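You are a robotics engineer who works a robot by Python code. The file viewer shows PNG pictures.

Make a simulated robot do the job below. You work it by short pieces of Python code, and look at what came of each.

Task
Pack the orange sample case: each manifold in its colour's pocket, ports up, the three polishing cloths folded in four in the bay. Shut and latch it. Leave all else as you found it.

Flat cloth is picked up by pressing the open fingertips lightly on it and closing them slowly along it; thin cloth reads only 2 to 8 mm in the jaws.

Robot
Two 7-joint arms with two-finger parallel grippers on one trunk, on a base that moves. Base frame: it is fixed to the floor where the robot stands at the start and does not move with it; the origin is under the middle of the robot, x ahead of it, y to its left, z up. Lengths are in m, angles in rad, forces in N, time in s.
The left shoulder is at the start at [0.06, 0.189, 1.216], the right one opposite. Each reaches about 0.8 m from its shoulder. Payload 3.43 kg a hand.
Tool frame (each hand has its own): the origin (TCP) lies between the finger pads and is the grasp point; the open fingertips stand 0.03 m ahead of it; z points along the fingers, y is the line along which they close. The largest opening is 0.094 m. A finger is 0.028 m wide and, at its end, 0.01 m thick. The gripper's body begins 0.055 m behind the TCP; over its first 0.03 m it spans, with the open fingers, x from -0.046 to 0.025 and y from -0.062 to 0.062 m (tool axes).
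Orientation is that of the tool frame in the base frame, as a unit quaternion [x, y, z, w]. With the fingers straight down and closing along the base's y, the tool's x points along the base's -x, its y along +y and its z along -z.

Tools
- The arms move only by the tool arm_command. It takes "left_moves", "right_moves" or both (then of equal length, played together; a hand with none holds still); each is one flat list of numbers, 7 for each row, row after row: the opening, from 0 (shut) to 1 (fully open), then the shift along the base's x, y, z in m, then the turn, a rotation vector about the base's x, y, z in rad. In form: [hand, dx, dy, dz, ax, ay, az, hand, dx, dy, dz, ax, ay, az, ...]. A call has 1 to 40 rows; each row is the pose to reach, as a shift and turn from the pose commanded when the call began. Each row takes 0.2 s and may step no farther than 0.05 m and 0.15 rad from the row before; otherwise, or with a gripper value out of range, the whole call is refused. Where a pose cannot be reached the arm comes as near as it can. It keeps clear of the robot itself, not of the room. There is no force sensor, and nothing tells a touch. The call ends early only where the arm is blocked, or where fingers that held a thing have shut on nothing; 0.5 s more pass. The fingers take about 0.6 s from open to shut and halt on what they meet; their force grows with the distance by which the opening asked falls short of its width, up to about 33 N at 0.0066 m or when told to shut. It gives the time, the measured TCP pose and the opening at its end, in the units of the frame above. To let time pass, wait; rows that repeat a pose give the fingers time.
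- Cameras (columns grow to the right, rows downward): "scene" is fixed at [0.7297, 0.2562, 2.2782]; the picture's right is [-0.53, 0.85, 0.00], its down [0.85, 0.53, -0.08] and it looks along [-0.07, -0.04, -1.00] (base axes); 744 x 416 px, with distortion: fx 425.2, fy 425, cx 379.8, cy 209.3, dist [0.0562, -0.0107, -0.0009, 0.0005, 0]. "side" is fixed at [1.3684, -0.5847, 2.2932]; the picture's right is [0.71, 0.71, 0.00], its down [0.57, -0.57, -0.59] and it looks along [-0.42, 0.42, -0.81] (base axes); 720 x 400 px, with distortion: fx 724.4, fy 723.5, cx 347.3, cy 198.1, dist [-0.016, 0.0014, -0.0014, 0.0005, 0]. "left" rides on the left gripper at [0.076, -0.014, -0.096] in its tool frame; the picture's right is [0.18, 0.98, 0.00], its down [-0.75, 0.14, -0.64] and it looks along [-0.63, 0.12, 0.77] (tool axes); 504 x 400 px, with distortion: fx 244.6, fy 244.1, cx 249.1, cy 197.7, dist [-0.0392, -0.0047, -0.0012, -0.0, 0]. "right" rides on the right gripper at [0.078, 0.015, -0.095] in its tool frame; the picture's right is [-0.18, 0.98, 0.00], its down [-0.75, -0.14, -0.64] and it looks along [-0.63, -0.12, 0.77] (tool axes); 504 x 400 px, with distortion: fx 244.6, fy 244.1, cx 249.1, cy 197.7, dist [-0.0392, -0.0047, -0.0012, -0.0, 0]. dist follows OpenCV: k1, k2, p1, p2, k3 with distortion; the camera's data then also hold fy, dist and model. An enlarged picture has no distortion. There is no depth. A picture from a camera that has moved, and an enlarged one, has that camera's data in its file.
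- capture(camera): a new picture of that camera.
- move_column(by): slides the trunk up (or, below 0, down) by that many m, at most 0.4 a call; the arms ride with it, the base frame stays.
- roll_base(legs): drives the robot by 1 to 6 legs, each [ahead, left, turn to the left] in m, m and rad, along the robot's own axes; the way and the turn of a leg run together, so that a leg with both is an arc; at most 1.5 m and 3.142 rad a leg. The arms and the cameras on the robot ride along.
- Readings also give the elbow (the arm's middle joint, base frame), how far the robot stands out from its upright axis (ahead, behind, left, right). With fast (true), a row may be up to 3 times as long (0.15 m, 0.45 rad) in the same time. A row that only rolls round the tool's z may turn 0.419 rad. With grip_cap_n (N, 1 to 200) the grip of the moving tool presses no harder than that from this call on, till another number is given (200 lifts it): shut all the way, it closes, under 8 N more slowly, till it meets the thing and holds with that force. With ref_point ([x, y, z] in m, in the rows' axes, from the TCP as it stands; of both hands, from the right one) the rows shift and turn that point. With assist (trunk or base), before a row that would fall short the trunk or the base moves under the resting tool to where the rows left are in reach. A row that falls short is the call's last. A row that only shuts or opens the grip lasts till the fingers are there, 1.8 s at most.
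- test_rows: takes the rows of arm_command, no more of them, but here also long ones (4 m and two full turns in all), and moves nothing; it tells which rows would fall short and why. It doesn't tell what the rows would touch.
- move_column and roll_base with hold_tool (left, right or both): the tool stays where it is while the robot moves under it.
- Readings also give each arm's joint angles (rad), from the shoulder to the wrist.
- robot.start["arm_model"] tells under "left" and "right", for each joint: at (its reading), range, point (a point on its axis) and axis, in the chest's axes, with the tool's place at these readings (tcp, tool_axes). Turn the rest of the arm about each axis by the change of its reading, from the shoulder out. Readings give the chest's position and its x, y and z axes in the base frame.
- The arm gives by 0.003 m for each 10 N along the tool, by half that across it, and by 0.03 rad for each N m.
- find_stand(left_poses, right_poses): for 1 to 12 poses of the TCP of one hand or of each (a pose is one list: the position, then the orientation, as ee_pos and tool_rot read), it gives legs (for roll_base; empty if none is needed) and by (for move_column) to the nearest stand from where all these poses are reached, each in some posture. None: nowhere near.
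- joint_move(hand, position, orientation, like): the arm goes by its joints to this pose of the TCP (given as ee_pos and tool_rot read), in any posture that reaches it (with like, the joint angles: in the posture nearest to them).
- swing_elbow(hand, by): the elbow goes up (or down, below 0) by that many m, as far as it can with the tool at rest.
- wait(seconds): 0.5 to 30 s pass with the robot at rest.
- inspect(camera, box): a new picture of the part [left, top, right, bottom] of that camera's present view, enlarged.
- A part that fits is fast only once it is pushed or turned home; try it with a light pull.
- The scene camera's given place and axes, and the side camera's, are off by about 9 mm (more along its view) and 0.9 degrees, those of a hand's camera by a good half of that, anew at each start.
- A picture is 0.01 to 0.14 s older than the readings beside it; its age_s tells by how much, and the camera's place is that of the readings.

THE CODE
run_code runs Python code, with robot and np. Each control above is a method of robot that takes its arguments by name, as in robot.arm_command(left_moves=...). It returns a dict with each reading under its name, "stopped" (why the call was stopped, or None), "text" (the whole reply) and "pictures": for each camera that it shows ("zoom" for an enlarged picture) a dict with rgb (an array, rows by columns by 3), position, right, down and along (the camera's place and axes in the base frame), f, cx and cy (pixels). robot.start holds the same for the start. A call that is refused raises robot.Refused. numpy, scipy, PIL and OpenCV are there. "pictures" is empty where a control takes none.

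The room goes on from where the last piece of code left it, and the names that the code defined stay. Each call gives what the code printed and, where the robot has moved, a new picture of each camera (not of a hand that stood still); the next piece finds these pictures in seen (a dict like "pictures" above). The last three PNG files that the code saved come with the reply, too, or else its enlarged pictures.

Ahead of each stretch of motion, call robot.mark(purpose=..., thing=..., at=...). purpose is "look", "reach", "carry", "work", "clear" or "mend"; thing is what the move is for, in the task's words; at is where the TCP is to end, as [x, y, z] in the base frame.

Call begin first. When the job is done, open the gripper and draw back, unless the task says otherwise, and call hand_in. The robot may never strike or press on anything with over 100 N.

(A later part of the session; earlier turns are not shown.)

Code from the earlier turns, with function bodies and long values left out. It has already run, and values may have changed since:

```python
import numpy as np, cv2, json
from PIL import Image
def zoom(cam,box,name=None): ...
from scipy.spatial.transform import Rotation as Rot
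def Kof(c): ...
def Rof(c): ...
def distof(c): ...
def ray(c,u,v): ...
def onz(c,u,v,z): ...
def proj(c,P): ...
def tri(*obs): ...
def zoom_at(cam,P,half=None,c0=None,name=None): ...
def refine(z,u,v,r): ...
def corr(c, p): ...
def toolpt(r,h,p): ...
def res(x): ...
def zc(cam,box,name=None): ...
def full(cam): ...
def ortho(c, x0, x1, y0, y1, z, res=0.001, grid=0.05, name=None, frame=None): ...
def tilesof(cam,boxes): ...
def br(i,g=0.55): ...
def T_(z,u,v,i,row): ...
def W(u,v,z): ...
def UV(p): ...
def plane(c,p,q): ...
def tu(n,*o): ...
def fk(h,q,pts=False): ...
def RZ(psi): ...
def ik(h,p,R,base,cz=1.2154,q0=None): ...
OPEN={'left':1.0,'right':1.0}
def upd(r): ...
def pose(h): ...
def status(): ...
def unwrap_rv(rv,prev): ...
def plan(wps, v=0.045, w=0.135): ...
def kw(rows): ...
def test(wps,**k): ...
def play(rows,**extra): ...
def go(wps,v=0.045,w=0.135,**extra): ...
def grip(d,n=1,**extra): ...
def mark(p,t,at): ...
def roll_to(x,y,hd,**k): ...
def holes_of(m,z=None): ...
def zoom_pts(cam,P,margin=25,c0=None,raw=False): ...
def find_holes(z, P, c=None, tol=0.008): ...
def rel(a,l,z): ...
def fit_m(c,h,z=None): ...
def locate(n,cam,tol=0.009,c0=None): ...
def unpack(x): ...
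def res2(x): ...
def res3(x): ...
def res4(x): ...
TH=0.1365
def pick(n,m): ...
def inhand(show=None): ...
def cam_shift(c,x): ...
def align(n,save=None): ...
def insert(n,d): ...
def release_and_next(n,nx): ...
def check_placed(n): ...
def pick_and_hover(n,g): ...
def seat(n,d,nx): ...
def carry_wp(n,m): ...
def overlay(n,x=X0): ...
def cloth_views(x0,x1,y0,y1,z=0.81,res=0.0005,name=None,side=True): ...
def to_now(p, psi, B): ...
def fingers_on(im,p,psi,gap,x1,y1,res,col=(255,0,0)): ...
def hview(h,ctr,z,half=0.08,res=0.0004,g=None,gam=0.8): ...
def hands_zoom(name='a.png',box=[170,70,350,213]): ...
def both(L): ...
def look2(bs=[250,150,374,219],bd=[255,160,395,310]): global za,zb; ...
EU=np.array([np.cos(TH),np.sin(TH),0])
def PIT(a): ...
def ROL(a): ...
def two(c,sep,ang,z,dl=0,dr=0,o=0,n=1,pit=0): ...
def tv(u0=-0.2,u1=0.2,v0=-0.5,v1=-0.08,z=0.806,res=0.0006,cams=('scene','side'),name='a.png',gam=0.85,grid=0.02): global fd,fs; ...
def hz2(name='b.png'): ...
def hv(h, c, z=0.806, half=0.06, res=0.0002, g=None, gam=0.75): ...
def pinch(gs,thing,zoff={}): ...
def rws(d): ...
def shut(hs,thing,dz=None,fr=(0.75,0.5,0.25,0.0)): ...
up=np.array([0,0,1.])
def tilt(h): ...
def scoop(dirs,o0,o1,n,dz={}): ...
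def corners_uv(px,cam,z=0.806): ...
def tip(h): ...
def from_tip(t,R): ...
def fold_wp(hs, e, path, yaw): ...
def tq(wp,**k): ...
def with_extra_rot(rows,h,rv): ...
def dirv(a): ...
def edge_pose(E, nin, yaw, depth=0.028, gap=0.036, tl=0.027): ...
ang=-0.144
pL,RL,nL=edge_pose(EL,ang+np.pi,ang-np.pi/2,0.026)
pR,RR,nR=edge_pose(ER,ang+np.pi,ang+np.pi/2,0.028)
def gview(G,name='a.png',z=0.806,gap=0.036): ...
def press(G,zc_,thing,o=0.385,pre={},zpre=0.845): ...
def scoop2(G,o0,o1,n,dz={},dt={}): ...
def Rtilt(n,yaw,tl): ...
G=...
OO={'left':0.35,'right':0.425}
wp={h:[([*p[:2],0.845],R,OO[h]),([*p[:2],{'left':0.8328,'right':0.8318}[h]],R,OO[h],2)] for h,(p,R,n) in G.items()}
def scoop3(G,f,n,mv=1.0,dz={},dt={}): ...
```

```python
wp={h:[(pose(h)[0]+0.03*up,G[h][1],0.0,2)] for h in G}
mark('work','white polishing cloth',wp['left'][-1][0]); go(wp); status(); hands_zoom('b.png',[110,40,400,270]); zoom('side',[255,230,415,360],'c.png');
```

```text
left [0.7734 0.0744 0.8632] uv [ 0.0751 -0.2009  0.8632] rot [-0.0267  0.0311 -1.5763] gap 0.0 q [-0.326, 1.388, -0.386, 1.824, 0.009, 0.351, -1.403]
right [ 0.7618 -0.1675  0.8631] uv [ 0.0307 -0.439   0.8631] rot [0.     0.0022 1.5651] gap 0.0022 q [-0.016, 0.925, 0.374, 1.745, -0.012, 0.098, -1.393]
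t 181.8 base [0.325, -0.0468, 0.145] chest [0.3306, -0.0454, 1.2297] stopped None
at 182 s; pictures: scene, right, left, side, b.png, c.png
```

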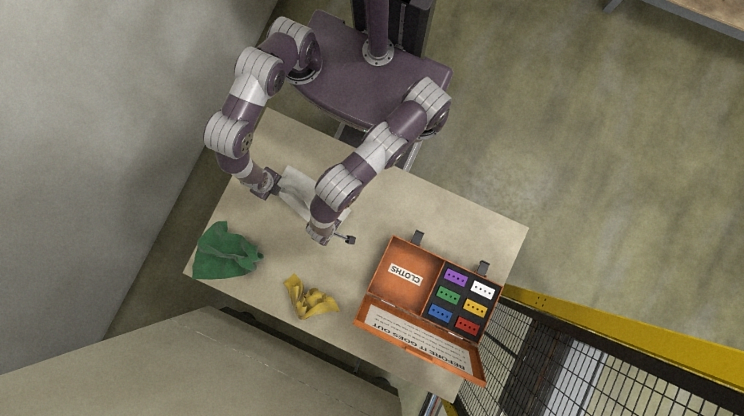

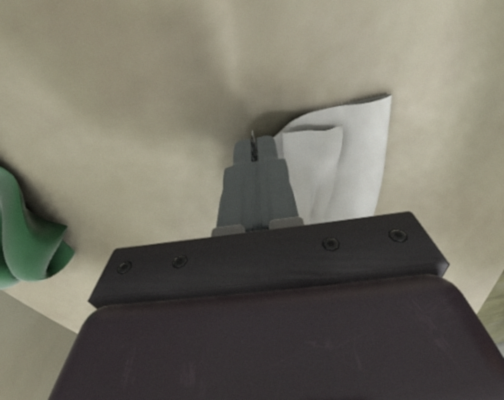

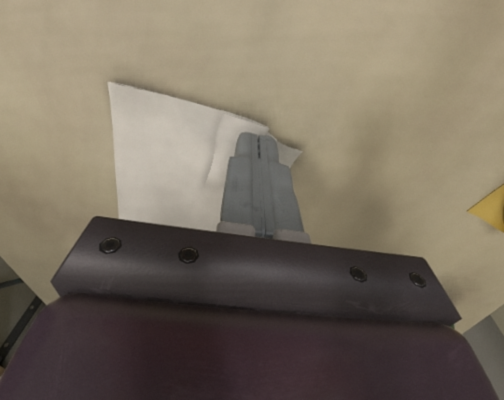

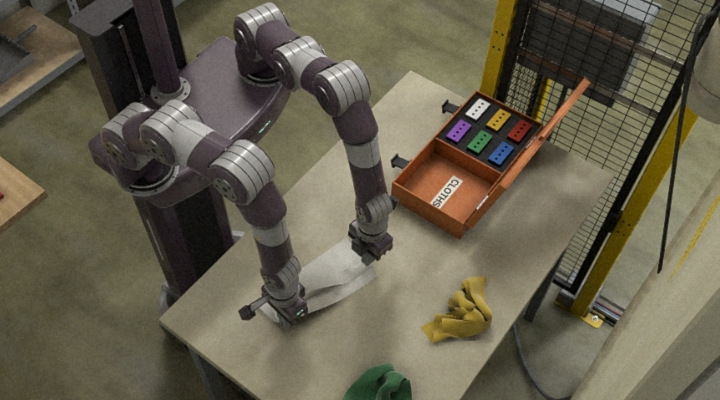

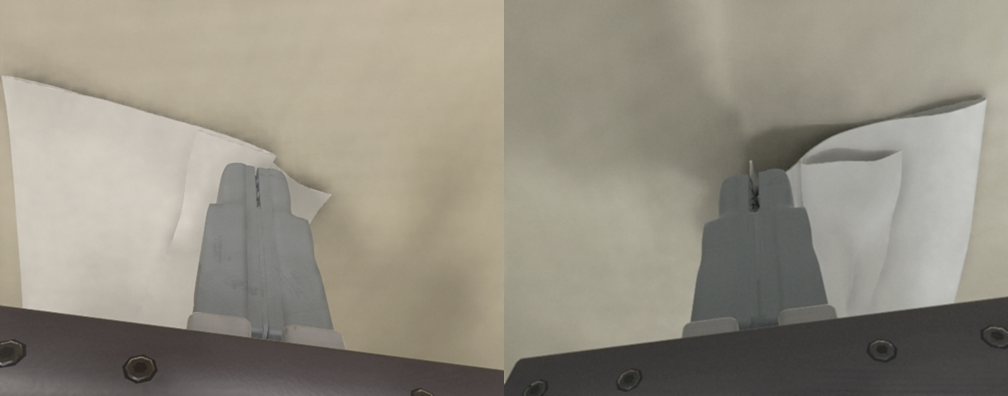

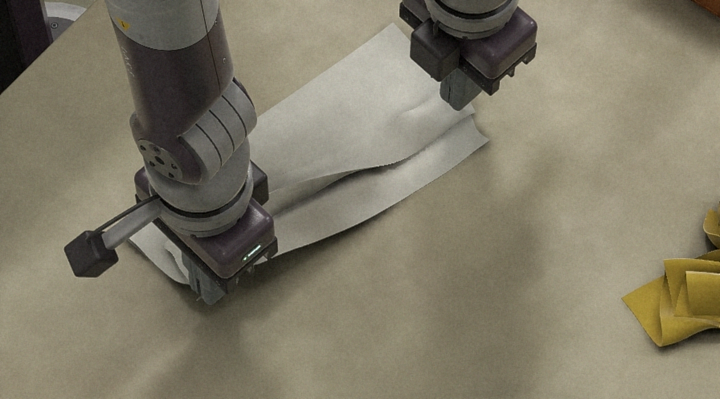

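```python
RL0=Rtilt(nL,ang-np.pi/2,-0.01); s0=W(0.064,-0.198,0)
wp={'left':[([*s0[:2],0.845],RL0,0.0),([*s0[:2],0.8362],RL0,0.0,2),([*(s0+0.02*nL)[:2],0.8362],RL0,0.0,2),([*(s0+0.045*nL)[:2],0.8362],RL0,0.0,2),([*(s0+0.04*nL)[:2],0.855],RL0,0.1),([*W(0.07,-0.2,0)[:2],0.865],RL0,0.45,2)]}
if tq(wp):
    mark('mend','white polishing cloth',wp['left'][3][0]); go(wp); status()
    Image.fromarray(hv('left',(0.05,-0.21),half=0.09,res=0.0003)).save('a.png'); zoom('side',[255,230,415,360],'c.png');
```

```text
10 every row is in reach
left [0.7687 0.0754 0.8652] uv [ 0.0705 -0.1993  0.8652] rot [ 0.     -0.0089 -1.5764] gap 0.0428 q [-0.326, 1.337, -0.337, 1.874, 0.017, 0.258, -1.414]
right [ 0.7623 -0.1667  0.8622] uv [ 0.0313 -0.4383  0.8622] rot [0.0022 0.0044 1.5651] gap 0.0022 q [-0.017, 0.927, 0.374, 1.744, -0.009, 0.098, -1.393]
t 184.4 base [0.3251, -0.0468, 0.145] chest [0.3312, -0.0456, 1.2298] stopped None
at 184 s; pictures: scene, left, side, a.png, c.png
```

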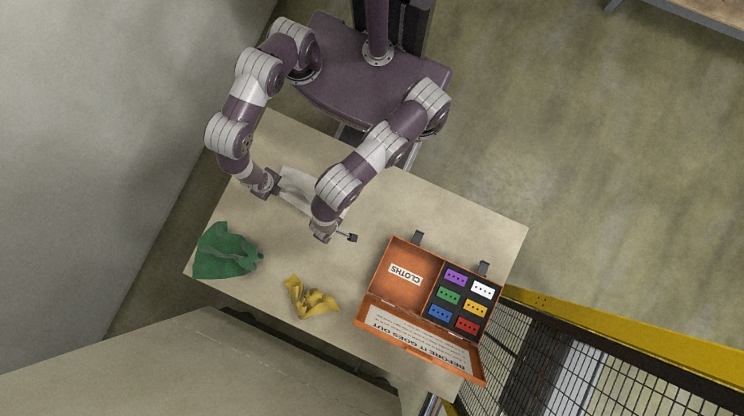

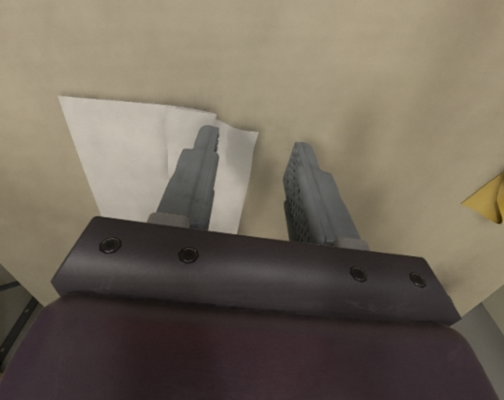

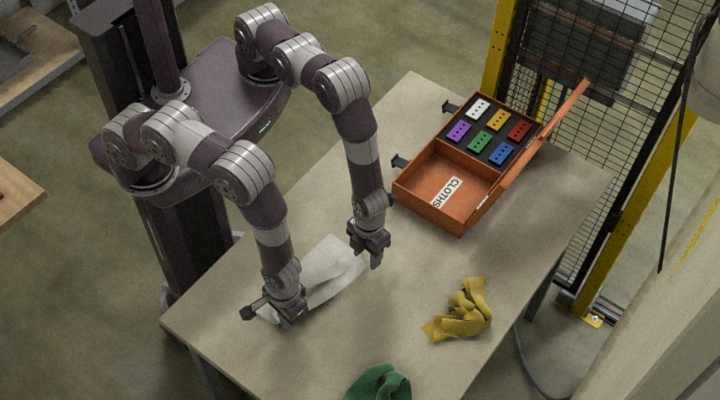

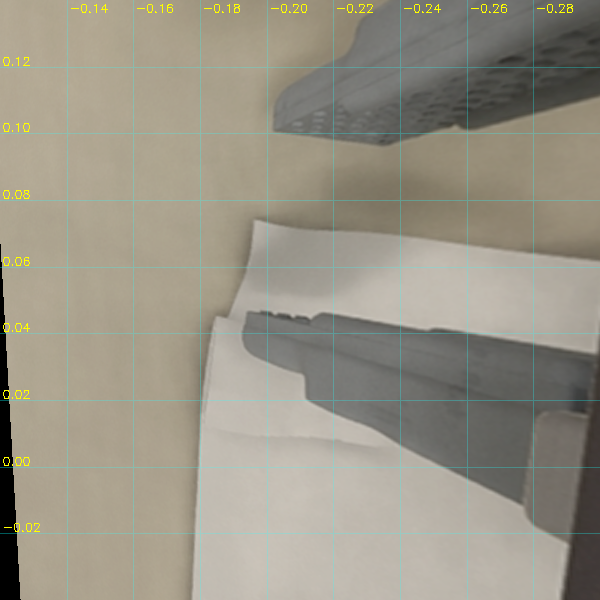

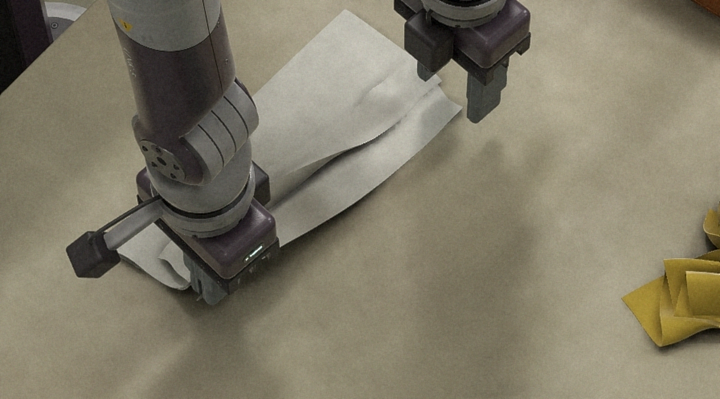

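```python
a_=-0.06; nL=dirv(a_+np.pi); c=W(0.047,-0.208,0); L=[]
def Rg(g): return Rtilt(nL,a_-np.pi/2,0.0024/(g+0.01)-0.010)
L.append(([*c[:2],0.846],Rg(0.022),0.022/0.094,2)); L.append(([*c[:2],0.8336],Rg(0.022),0.022/0.094,2))
for g in (0.029,0.036,0.044,0.052,0.058): L.append(([*(c+nL*(g-0.022)/2)[:2],0.8336],Rg(g),g/0.094,1))
L.append(([*(c+nL*0.018)[:2],0.846],Rg(0.058),0.058/0.094,1)); L.append(([*(c-nL*0.008)[:2],0.858],Rtilt(nL,a_-np.pi/2,0.003),0.425,2))
wp={'left':L}
if tq(wp):
    mark('mend','white polishing cloth',L[6][0]); go(wp); status()
    Image.fromarray(hv('left',(0.04,-0.21),half=0.09,res=0.0003)).save('a.png'); zoom('side',[255,230,415,360],'c.png');
```

```text
12 every row is in reach
left [0.7545 0.0637 0.8579] uv [ 0.0549 -0.2089  0.8579] rot [-0.0022  0.0044 -1.4958] gap 0.0404 q [-0.363, 1.326, -0.295, 1.885, -0.002, 0.225, -1.279]
right [ 0.7619 -0.1668  0.8623] uv [ 0.0308 -0.4383  0.8623] rot [0.0022 0.0022 1.5651] gap 0.0022 q [-0.017, 0.927, 0.374, 1.744, -0.009, 0.098, -1.393]
t 187.4 base [0.3251, -0.0468, 0.145] chest [0.3307, -0.0457, 1.2298] stopped None
at 187 s; pictures: scene, left, side, a.png, c.png
```

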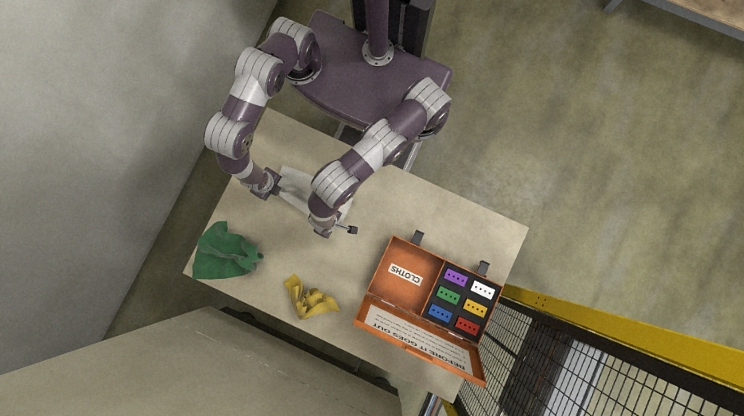

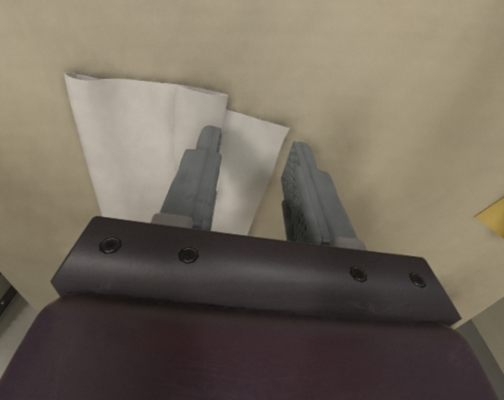

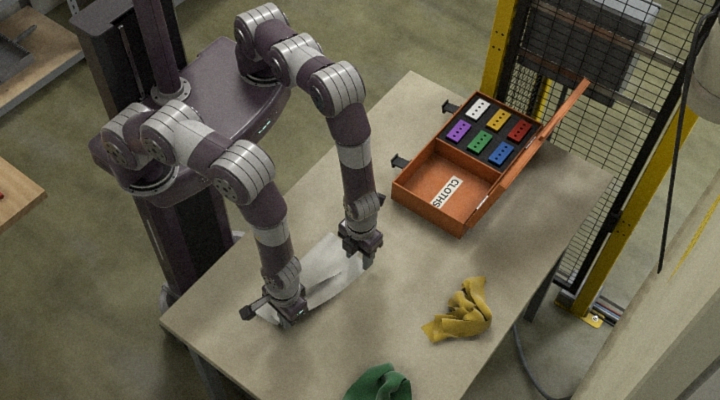

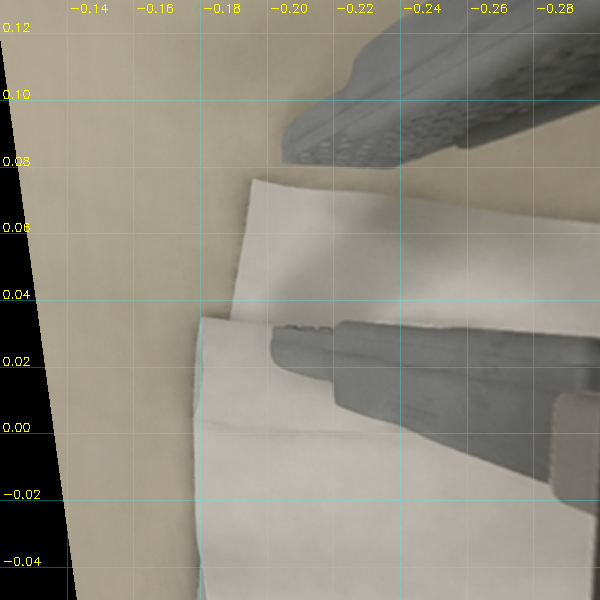

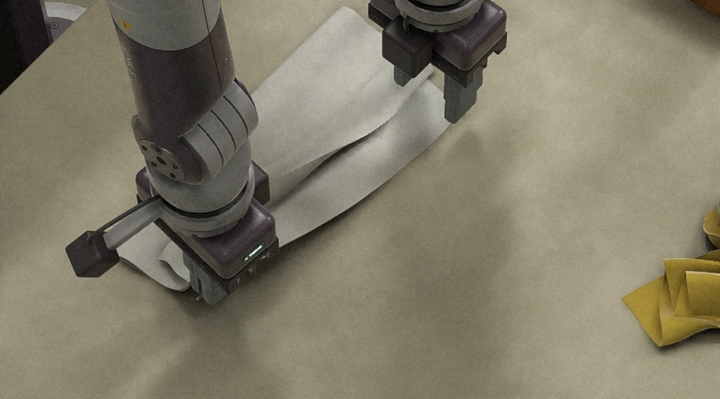

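```python
a_=-0.1; nL=dirv(a_+np.pi); G1={'left':(W(0.0622,-0.2115,0),Rtilt(nL,a_-np.pi/2,0.005),nL)}
lag=press(G1,{'left':0.8318},'white polishing cloth'); hands_zoom('a.png')
mark('work','white polishing cloth',pose('left')[0]); scoop3(G1,0.55,4); hands_zoom('b.png')
```

```text
3 every row is in reach
lag {'left': 0.0034} {'left': array([-0.0069,  0.0022])}
gaps {'left': 0.0183} z {'left': 0.8356} 189.4
at 189 s; pictures: scene, left, side, a.png, b.png
```

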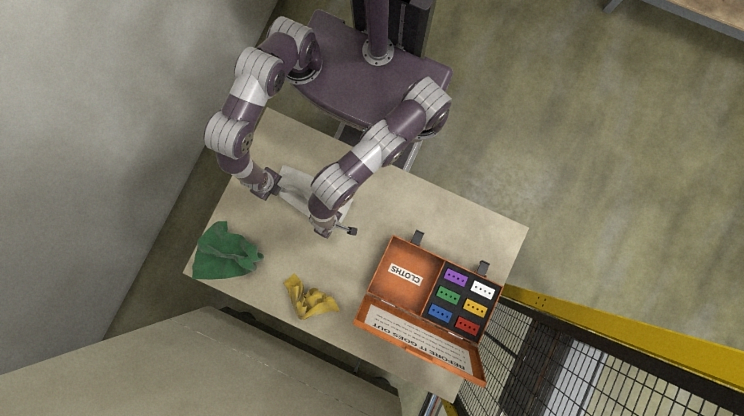

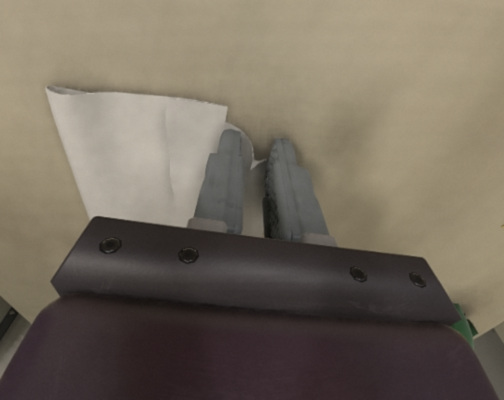

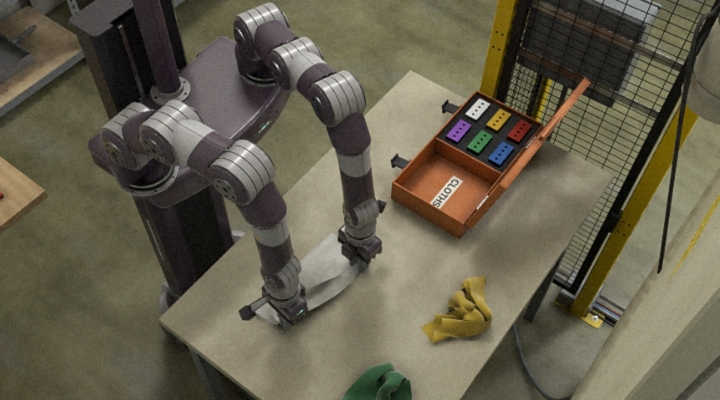

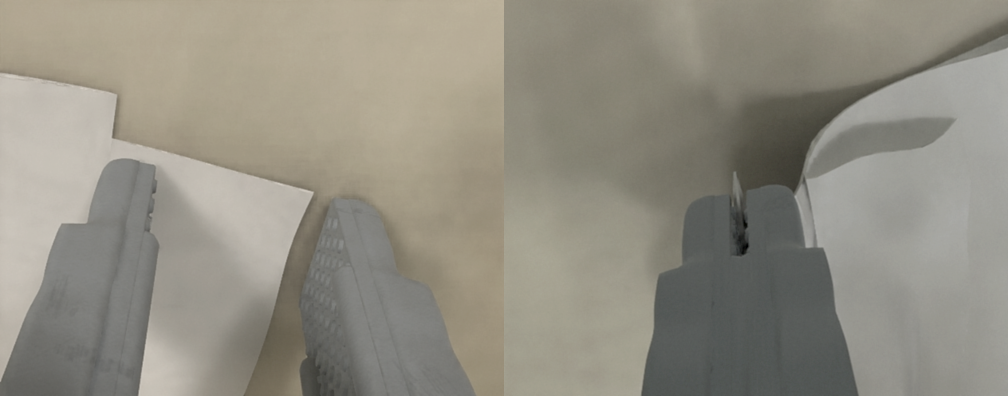

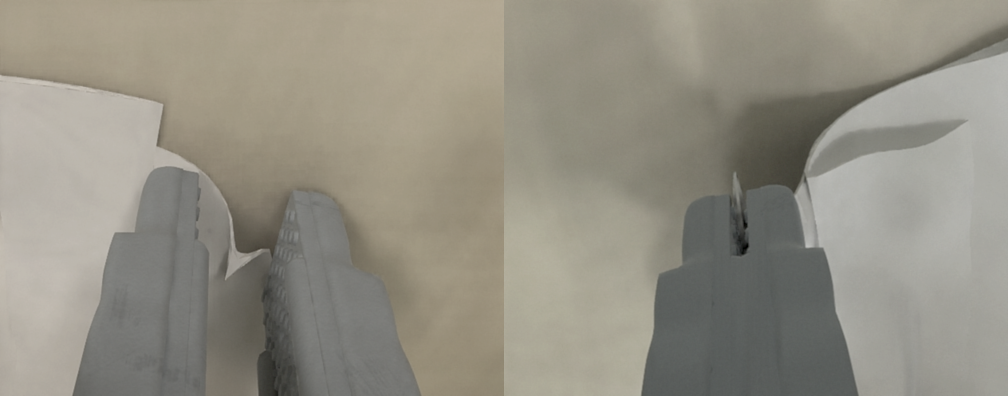

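```python
scoop3(G1,0.0,4,dz={'left':0.0008}); hands_zoom('b.png'); status()
```

```text
gaps {'left': 0.0008} z {'left': 0.8353} 190.8
left [0.7455 0.061  0.8353] uv [ 0.0456 -0.2104  0.8353] rot [-0.0022  0.0022 -1.5369] gap 0.0008 q [-0.374, 1.37, -0.264, 1.861, 0.003, 0.175, -1.314]
right [ 0.7618 -0.1669  0.8624] uv [ 0.0307 -0.4384  0.8624] rot [0.0022 0.0022 1.5651] gap 0.0022 q [-0.017, 0.927, 0.374, 1.744, -0.009, 0.099, -1.393]
t 190.8 base [0.3251, -0.0468, 0.145] chest [0.3303, -0.0458, 1.2297] stopped None
at 191 s; pictures: scene, left, side, b.png
```

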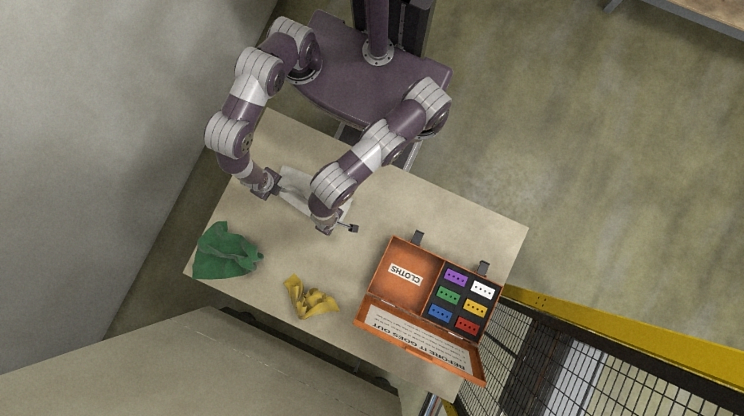

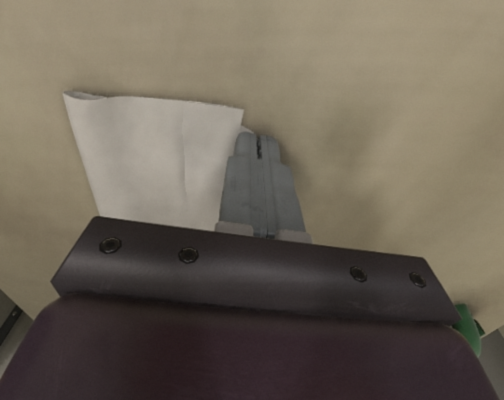

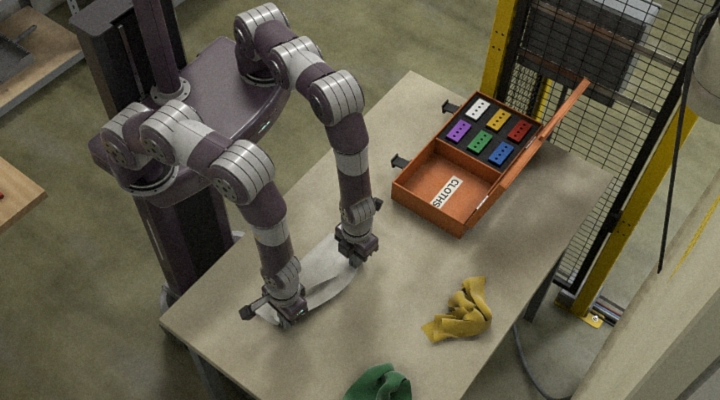

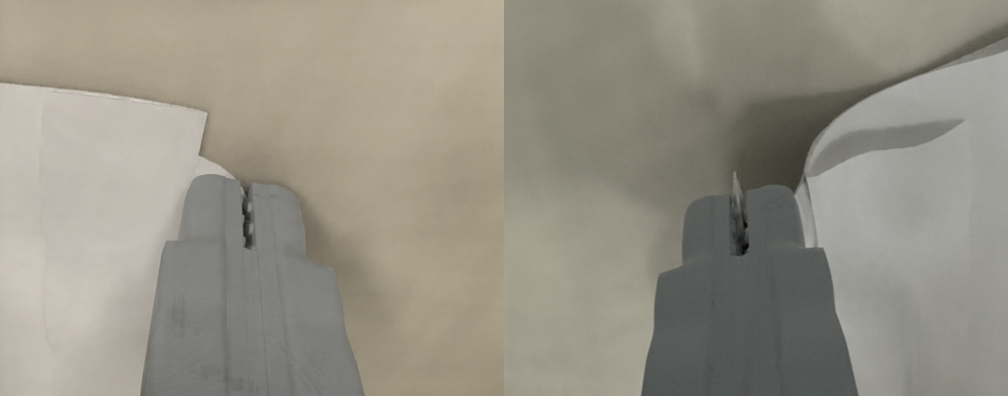

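```python
H=np.pi/2
def pair(c,sep,a,z,n=1,pit=0,o=0): return two(c,sep,TH+a,z,-H,H,o,n,pit)
A1=0.75; n1=np.array([np.cos(A1),np.sin(A1)]); FAR=np.array([0.10,-0.235])
c0=UV((pose('left')[0]+pose('right')[0])/2)[:2]
wp=both([pair(c0+[0,0.002],0.231,-0.05,0.89,2),pair(c0*0.6+FAR*0.4,0.234,0.25,1.0,pit=0.05),pair(FAR,0.234,A1,1.105,pit=0.17)])
if tq(wp):
    mark('work','white polishing cloth',wp['left'][-1][0]); go(wp); status()
    look2([250,160,400,244],[280,170,460,340])
```

```text
11 every row is in reach
left [0.71   0.1188 1.1019] uv [ 0.0183 -0.1483  1.1019] rot [ 0.0817 -0.1531 -0.6799] gap 0.0004 q [-0.262, 0.518, -0.323, 2.393, -0.115, 0.387, -0.464]
right [ 0.8944 -0.0298  1.1051] uv [ 0.1808 -0.3206  1.1051] rot [-0.2011 -0.0992  2.4524] gap 0.0022 q [-0.258, 0.737, 0.028, 1.433, -0.068, 0.782, -2.011]
t 193.6 base [0.3251, -0.0468, 0.145] chest [0.3305, -0.045, 1.2298] stopped None
at 194 s; pictures: scene, right, left, side, a.png
```

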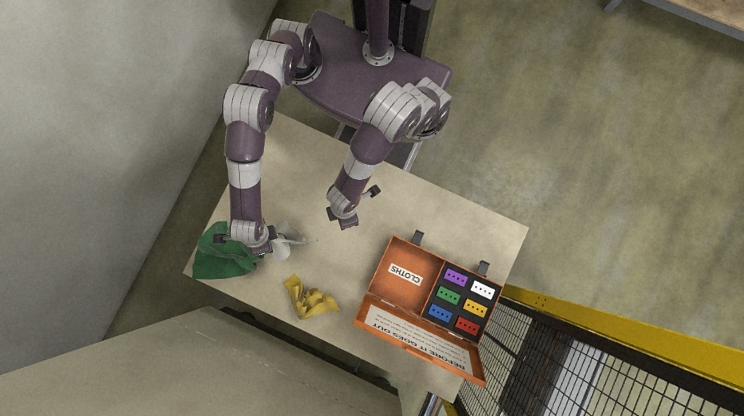

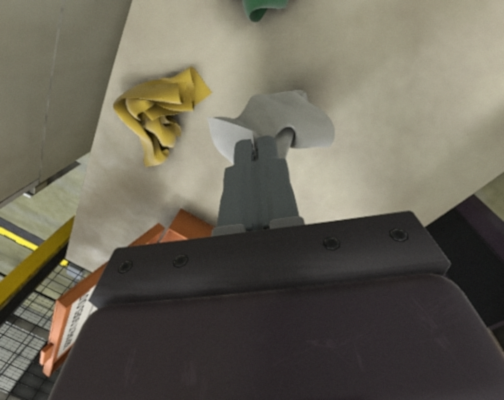

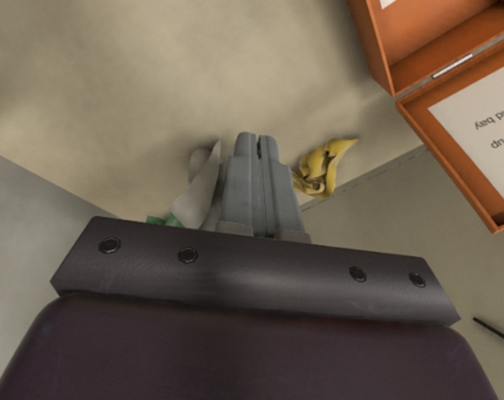

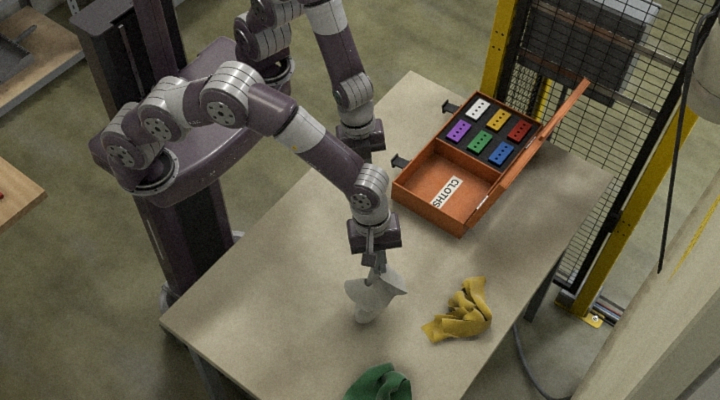

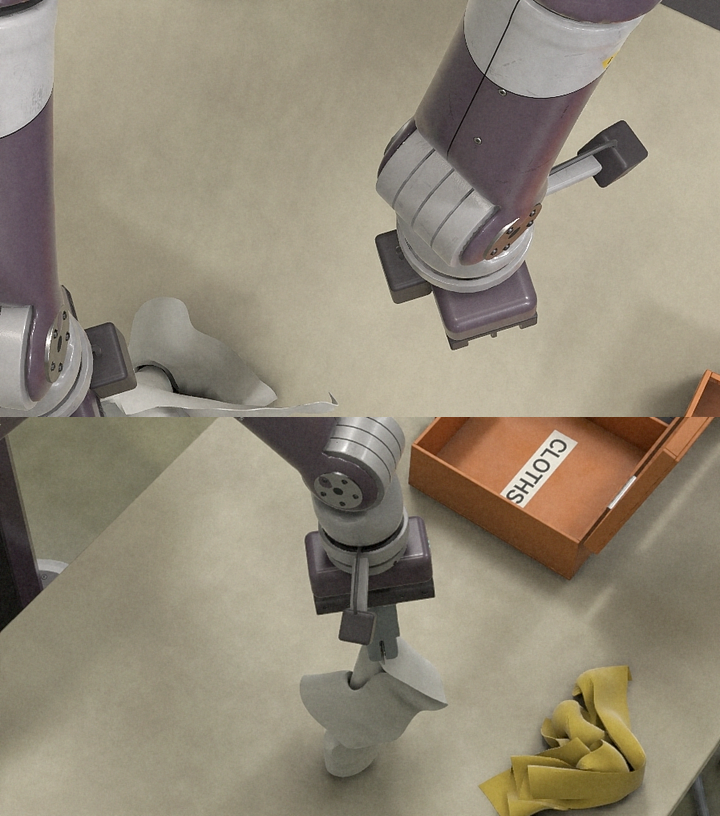

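```python
za=zc('scene',[245,205,345,275]); zb=zc('side',[325,250,435,335]); Image.fromarray(br(np.vstack([za['rgb'][:,:720],zb['rgb'][:,:720]]),0.85)).save('a.png')
zl=zc('left',[130,110,290,237]); zr_=zc('right',[190,60,360,195]); Image.fromarray(br(np.hstack([zl['rgb'],zr_['rgb']]),0.7)).save('b.png')
```

```text
at 197 s; pictures: a.png, b.png
```

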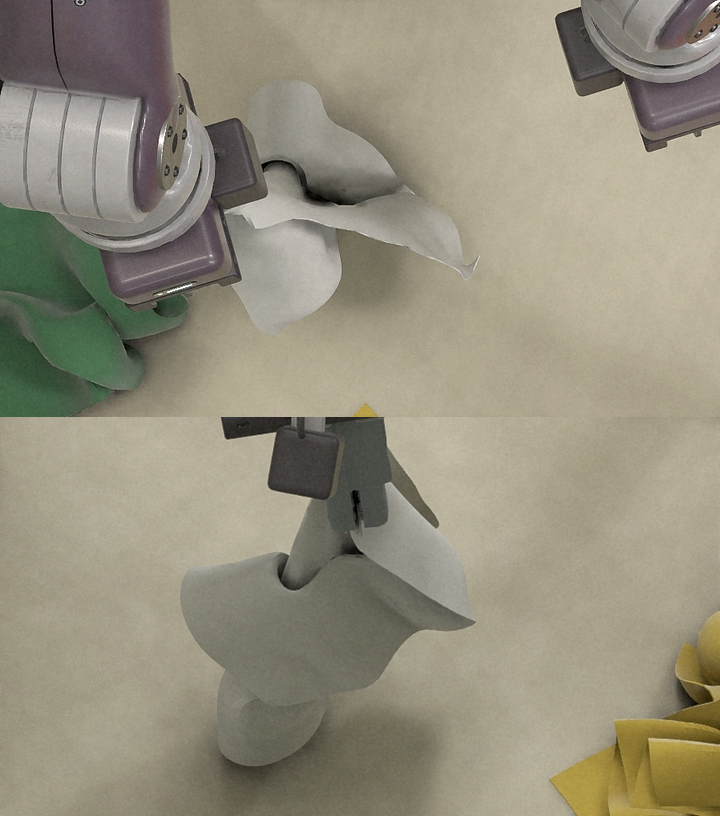

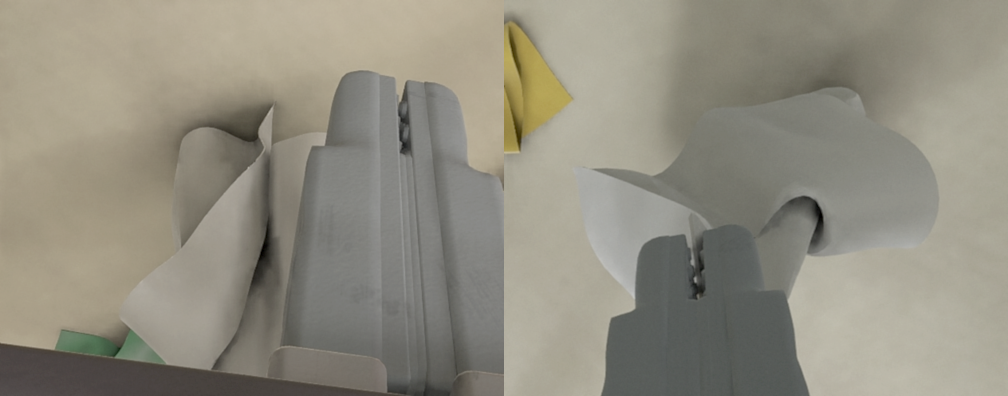

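```python
print('left corner',UV(tri((za,478,257),(zl,273,103))[0]))
for o in [((zb,475,205),(zr_,76,169)),((za,270,333),(zr_,76,169)),((zb,283,145),(zr_,318,215)),((zb,182,180),(zr_,436,200)),((zb,262,348),(zr_,355,92)),((zb,438,108),(za,478,257))]:
    p,e=tri(*o); print(UV(p),e)
print('tip',UV(tip('right')))
z1=zc('side',[345,255,415,320]); z2=zc('right',[205,95,335,198]); z3=zc('scene',[255,215,325,265])
Image.fromarray(br(z1['rgb'],0.75)).resize((1440,798),Image.BICUBIC).save('a.png'); Image.fromarray(br(z2['rgb'],0.7)).resize((1008,792),Image.BICUBIC).save('b.png')
```

```text
left corner [ 0.1448 -0.2477  0.8257]
[ 0.2321 -0.2928  0.9838] [0.0008, 0.0008]
[ 0.2305 -0.2877  0.9724] [0.003, 0.003]
[ 0.1629 -0.3385  1.0245] [0.0026, 0.0026]
[ 0.1154 -0.3487  0.9536] [0.0033, 0.0033]
[ 0.1526 -0.3472  0.836 ] [0.0044, 0.0044]
[ 0.1577 -0.2168  0.8874] [0.0058, 0.0058]
tip [ 0.1859 -0.3207  1.0755]
at 197 s; pictures: a.png, b.png
```

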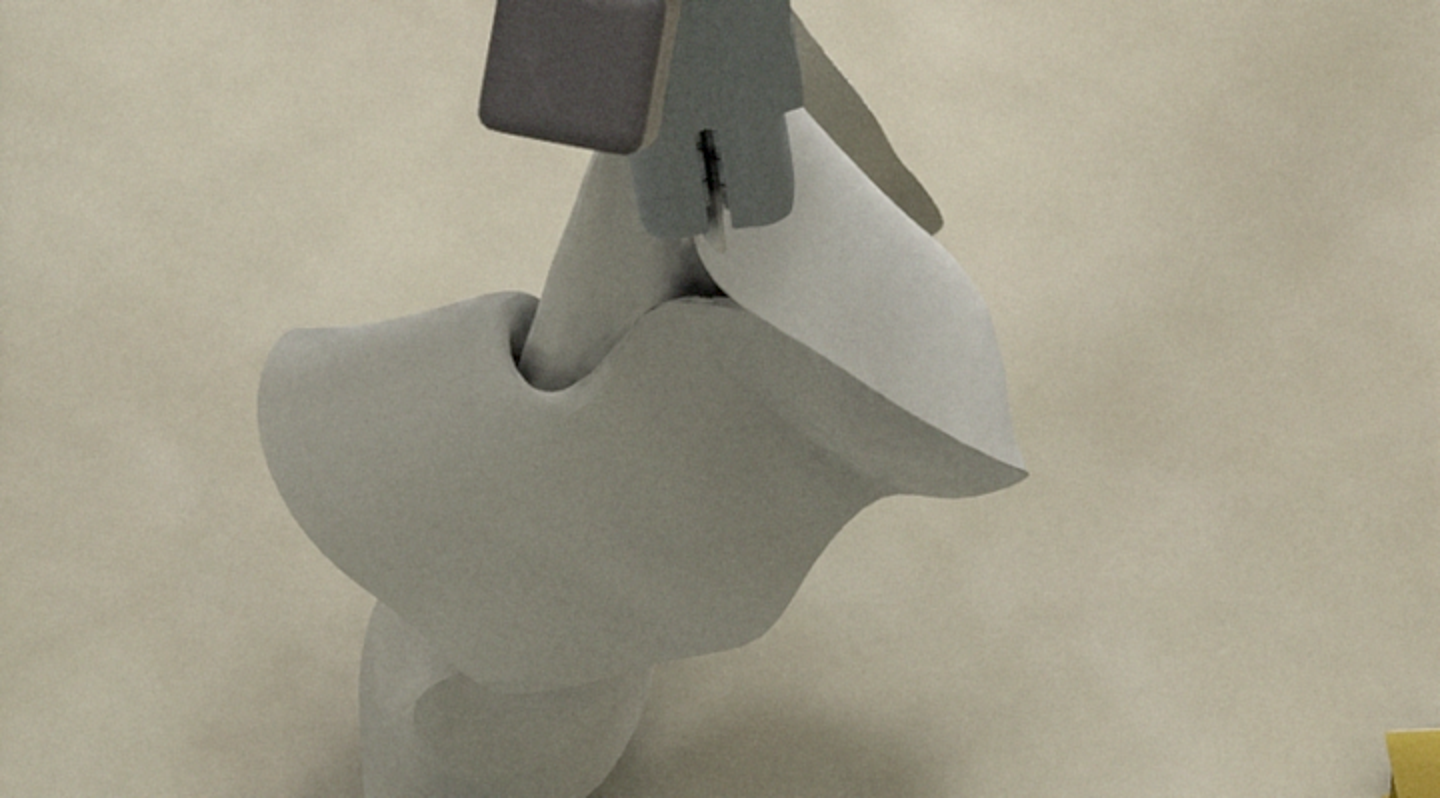

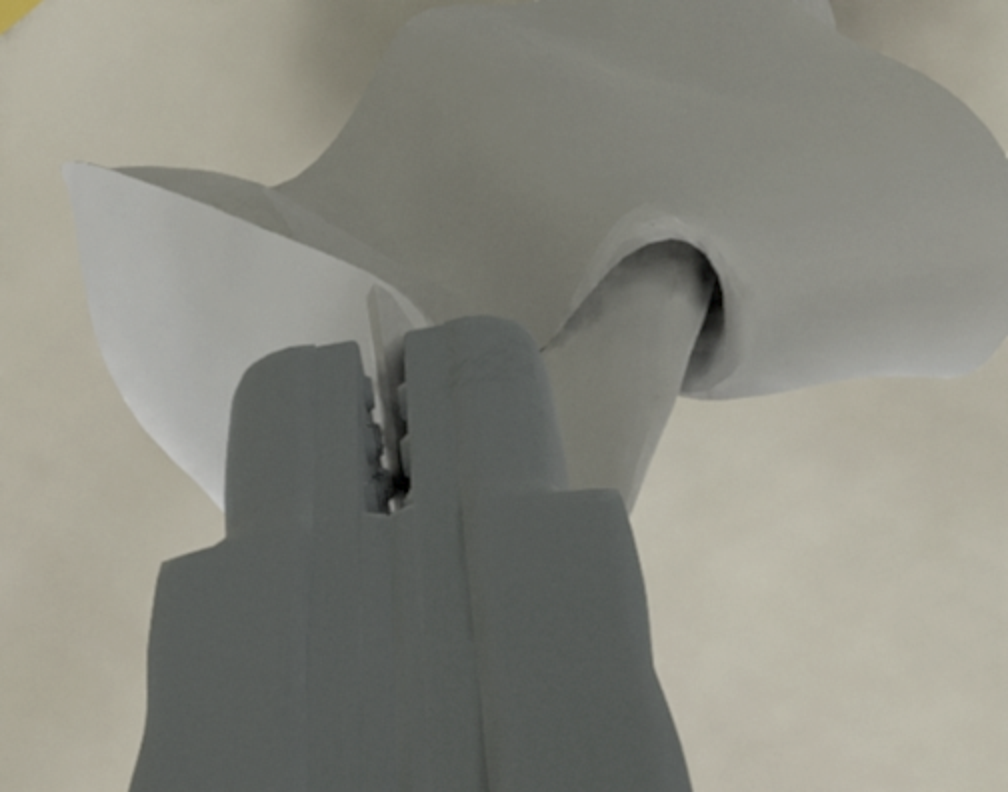

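```python
RRs=PIT(0.25)*RZ(TH+0.4+H); top=W(0.07,-0.37,1.22)
wp={'right':[(top,RRs,0)],'left':[(W(-0.02,-0.10,1.02),RZ(TH+0.3-H),0.4)]}
if tq(wp):
    mark('mend','white polishing cloth',top); go(wp)
    sh=np.array([[0,0,0,z,0,0,0] for z in (0.05,-0.07,-0.07,0.05,0.05,-0.07,-0.07,0.0,0.0)]); sh[:,1:3]=np.outer([0.0,0.03,0.03,-0.03,-0.03,0.03,0.03,0,0],EU[:2])
    t=robot.test_rows(**kw({'right':sh})); print(t['text'][:200])
    look2([230,140,370,230],[250,140,430,340])
```

```text
4 every row is in reach
every row is in reach
at 199 s; pictures: scene, right, left, side, a.png
```

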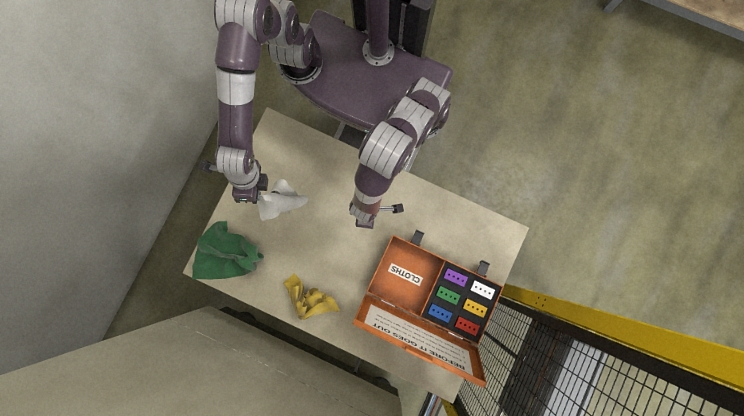

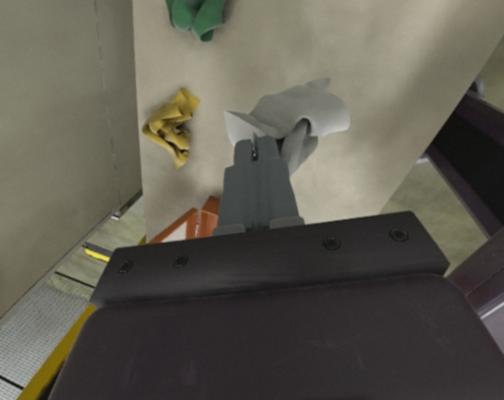

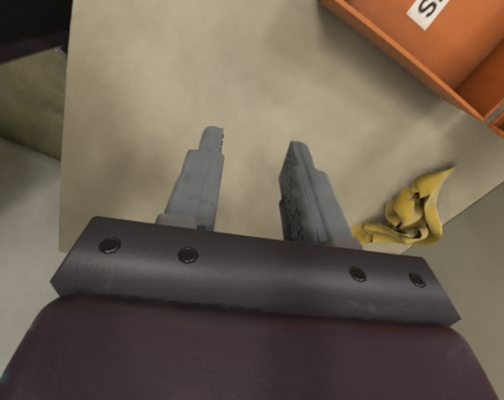

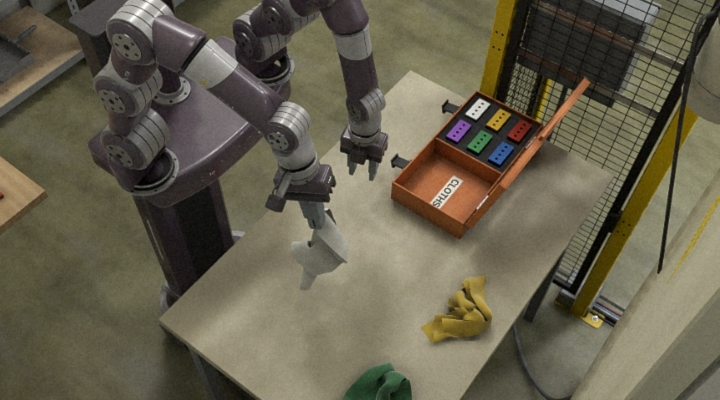

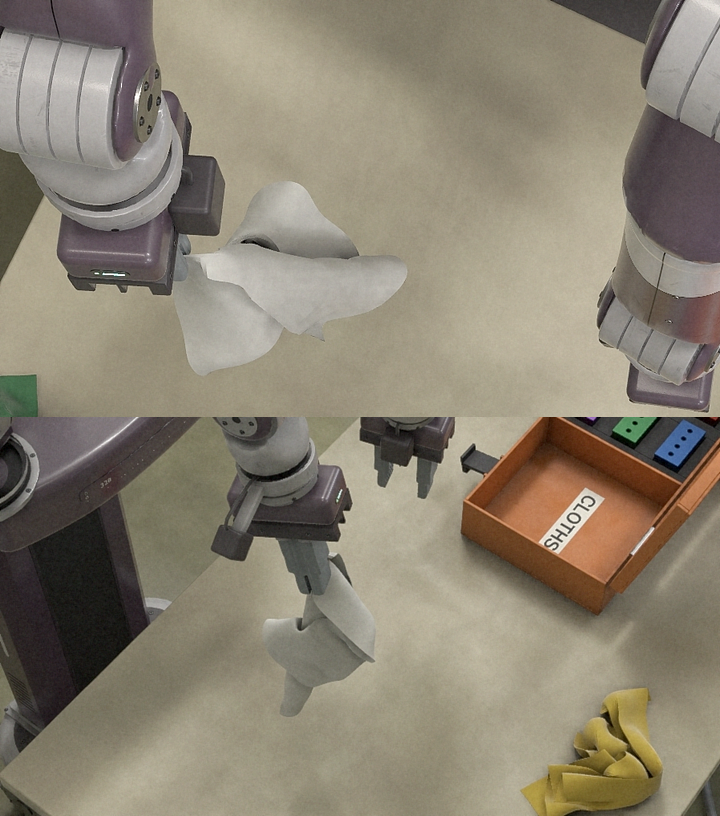

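```python
mark('mend','white polishing cloth',top)
r=play({'right':sh},fast=True); status(); look2([230,140,370,230],[250,140,430,340])
```

```text
left [0.6654 0.1615 1.0208] uv [-0.0201 -0.0999  1.0208] rot [-0.0021  0.     -1.1361] gap 0.0374 q [-0.11, 0.674, -0.201, 2.414, 0.0, 0.255, -1.173]
right [ 0.7917 -0.0941  1.2199] uv [ 0.0703 -0.3703  1.2199] rot [-0.238  -0.1821  2.0934] gap 0.0022 q [-0.213, 0.164, 0.084, 1.876, -0.079, 0.777, -1.696]
t 202.2 base [0.3251, -0.0468, 0.145] chest [0.3304, -0.0449, 1.2298] stopped None
at 202 s; pictures: scene, side, a.png
```

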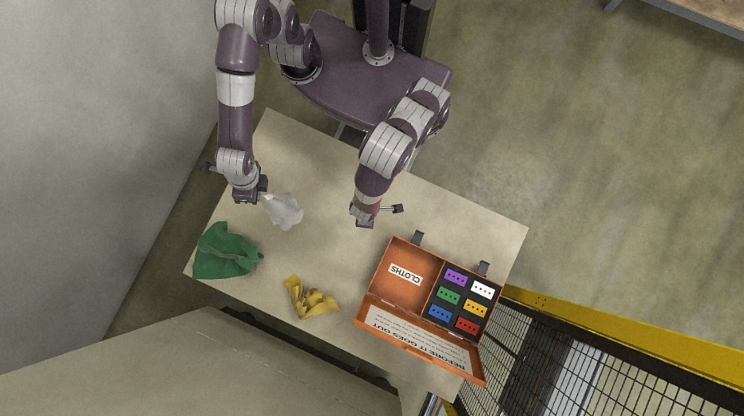

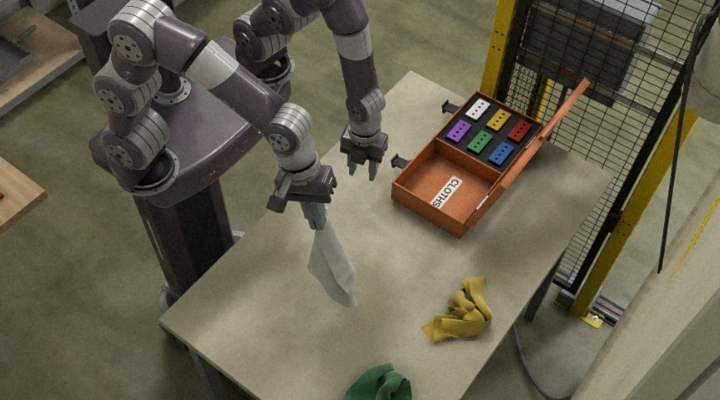

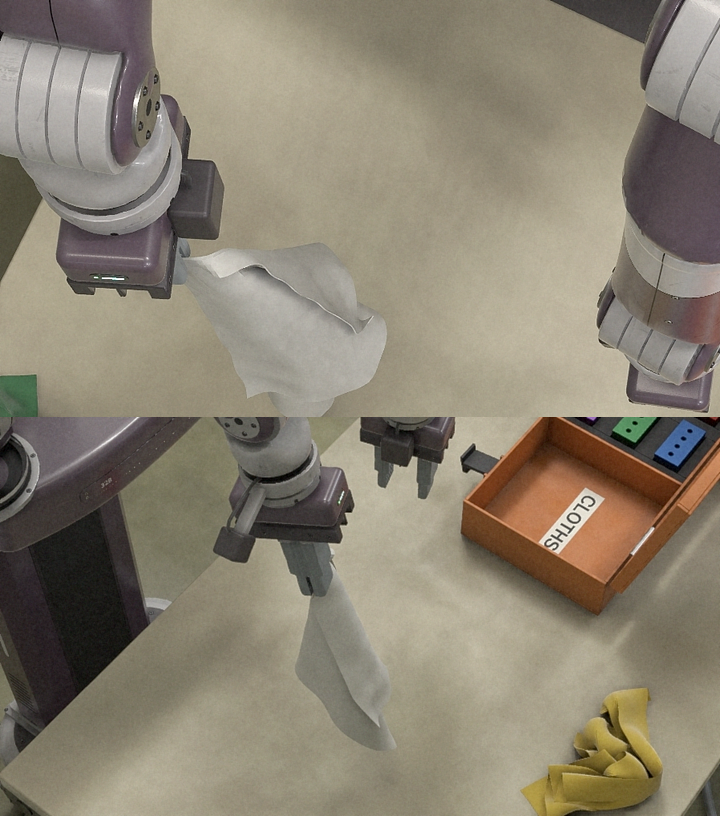

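```python
robot.wait(seconds=1.0)
za=zc('scene',[250,185,320,240]); zb=zc('side',[285,215,385,315]); Image.fromarray(br(np.vstack([za['rgb'][:,:720],zb['rgb'][:,:720]]),0.85)).save('a.png')
zr_=zc('right',[170,60,370,219]); Image.fromarray(br(zr_['rgb'],0.7)).resize((1008,792),Image.BICUBIC).save('b.png')
```

```text
at 207 s; pictures: scene, side, a.png, b.png
```

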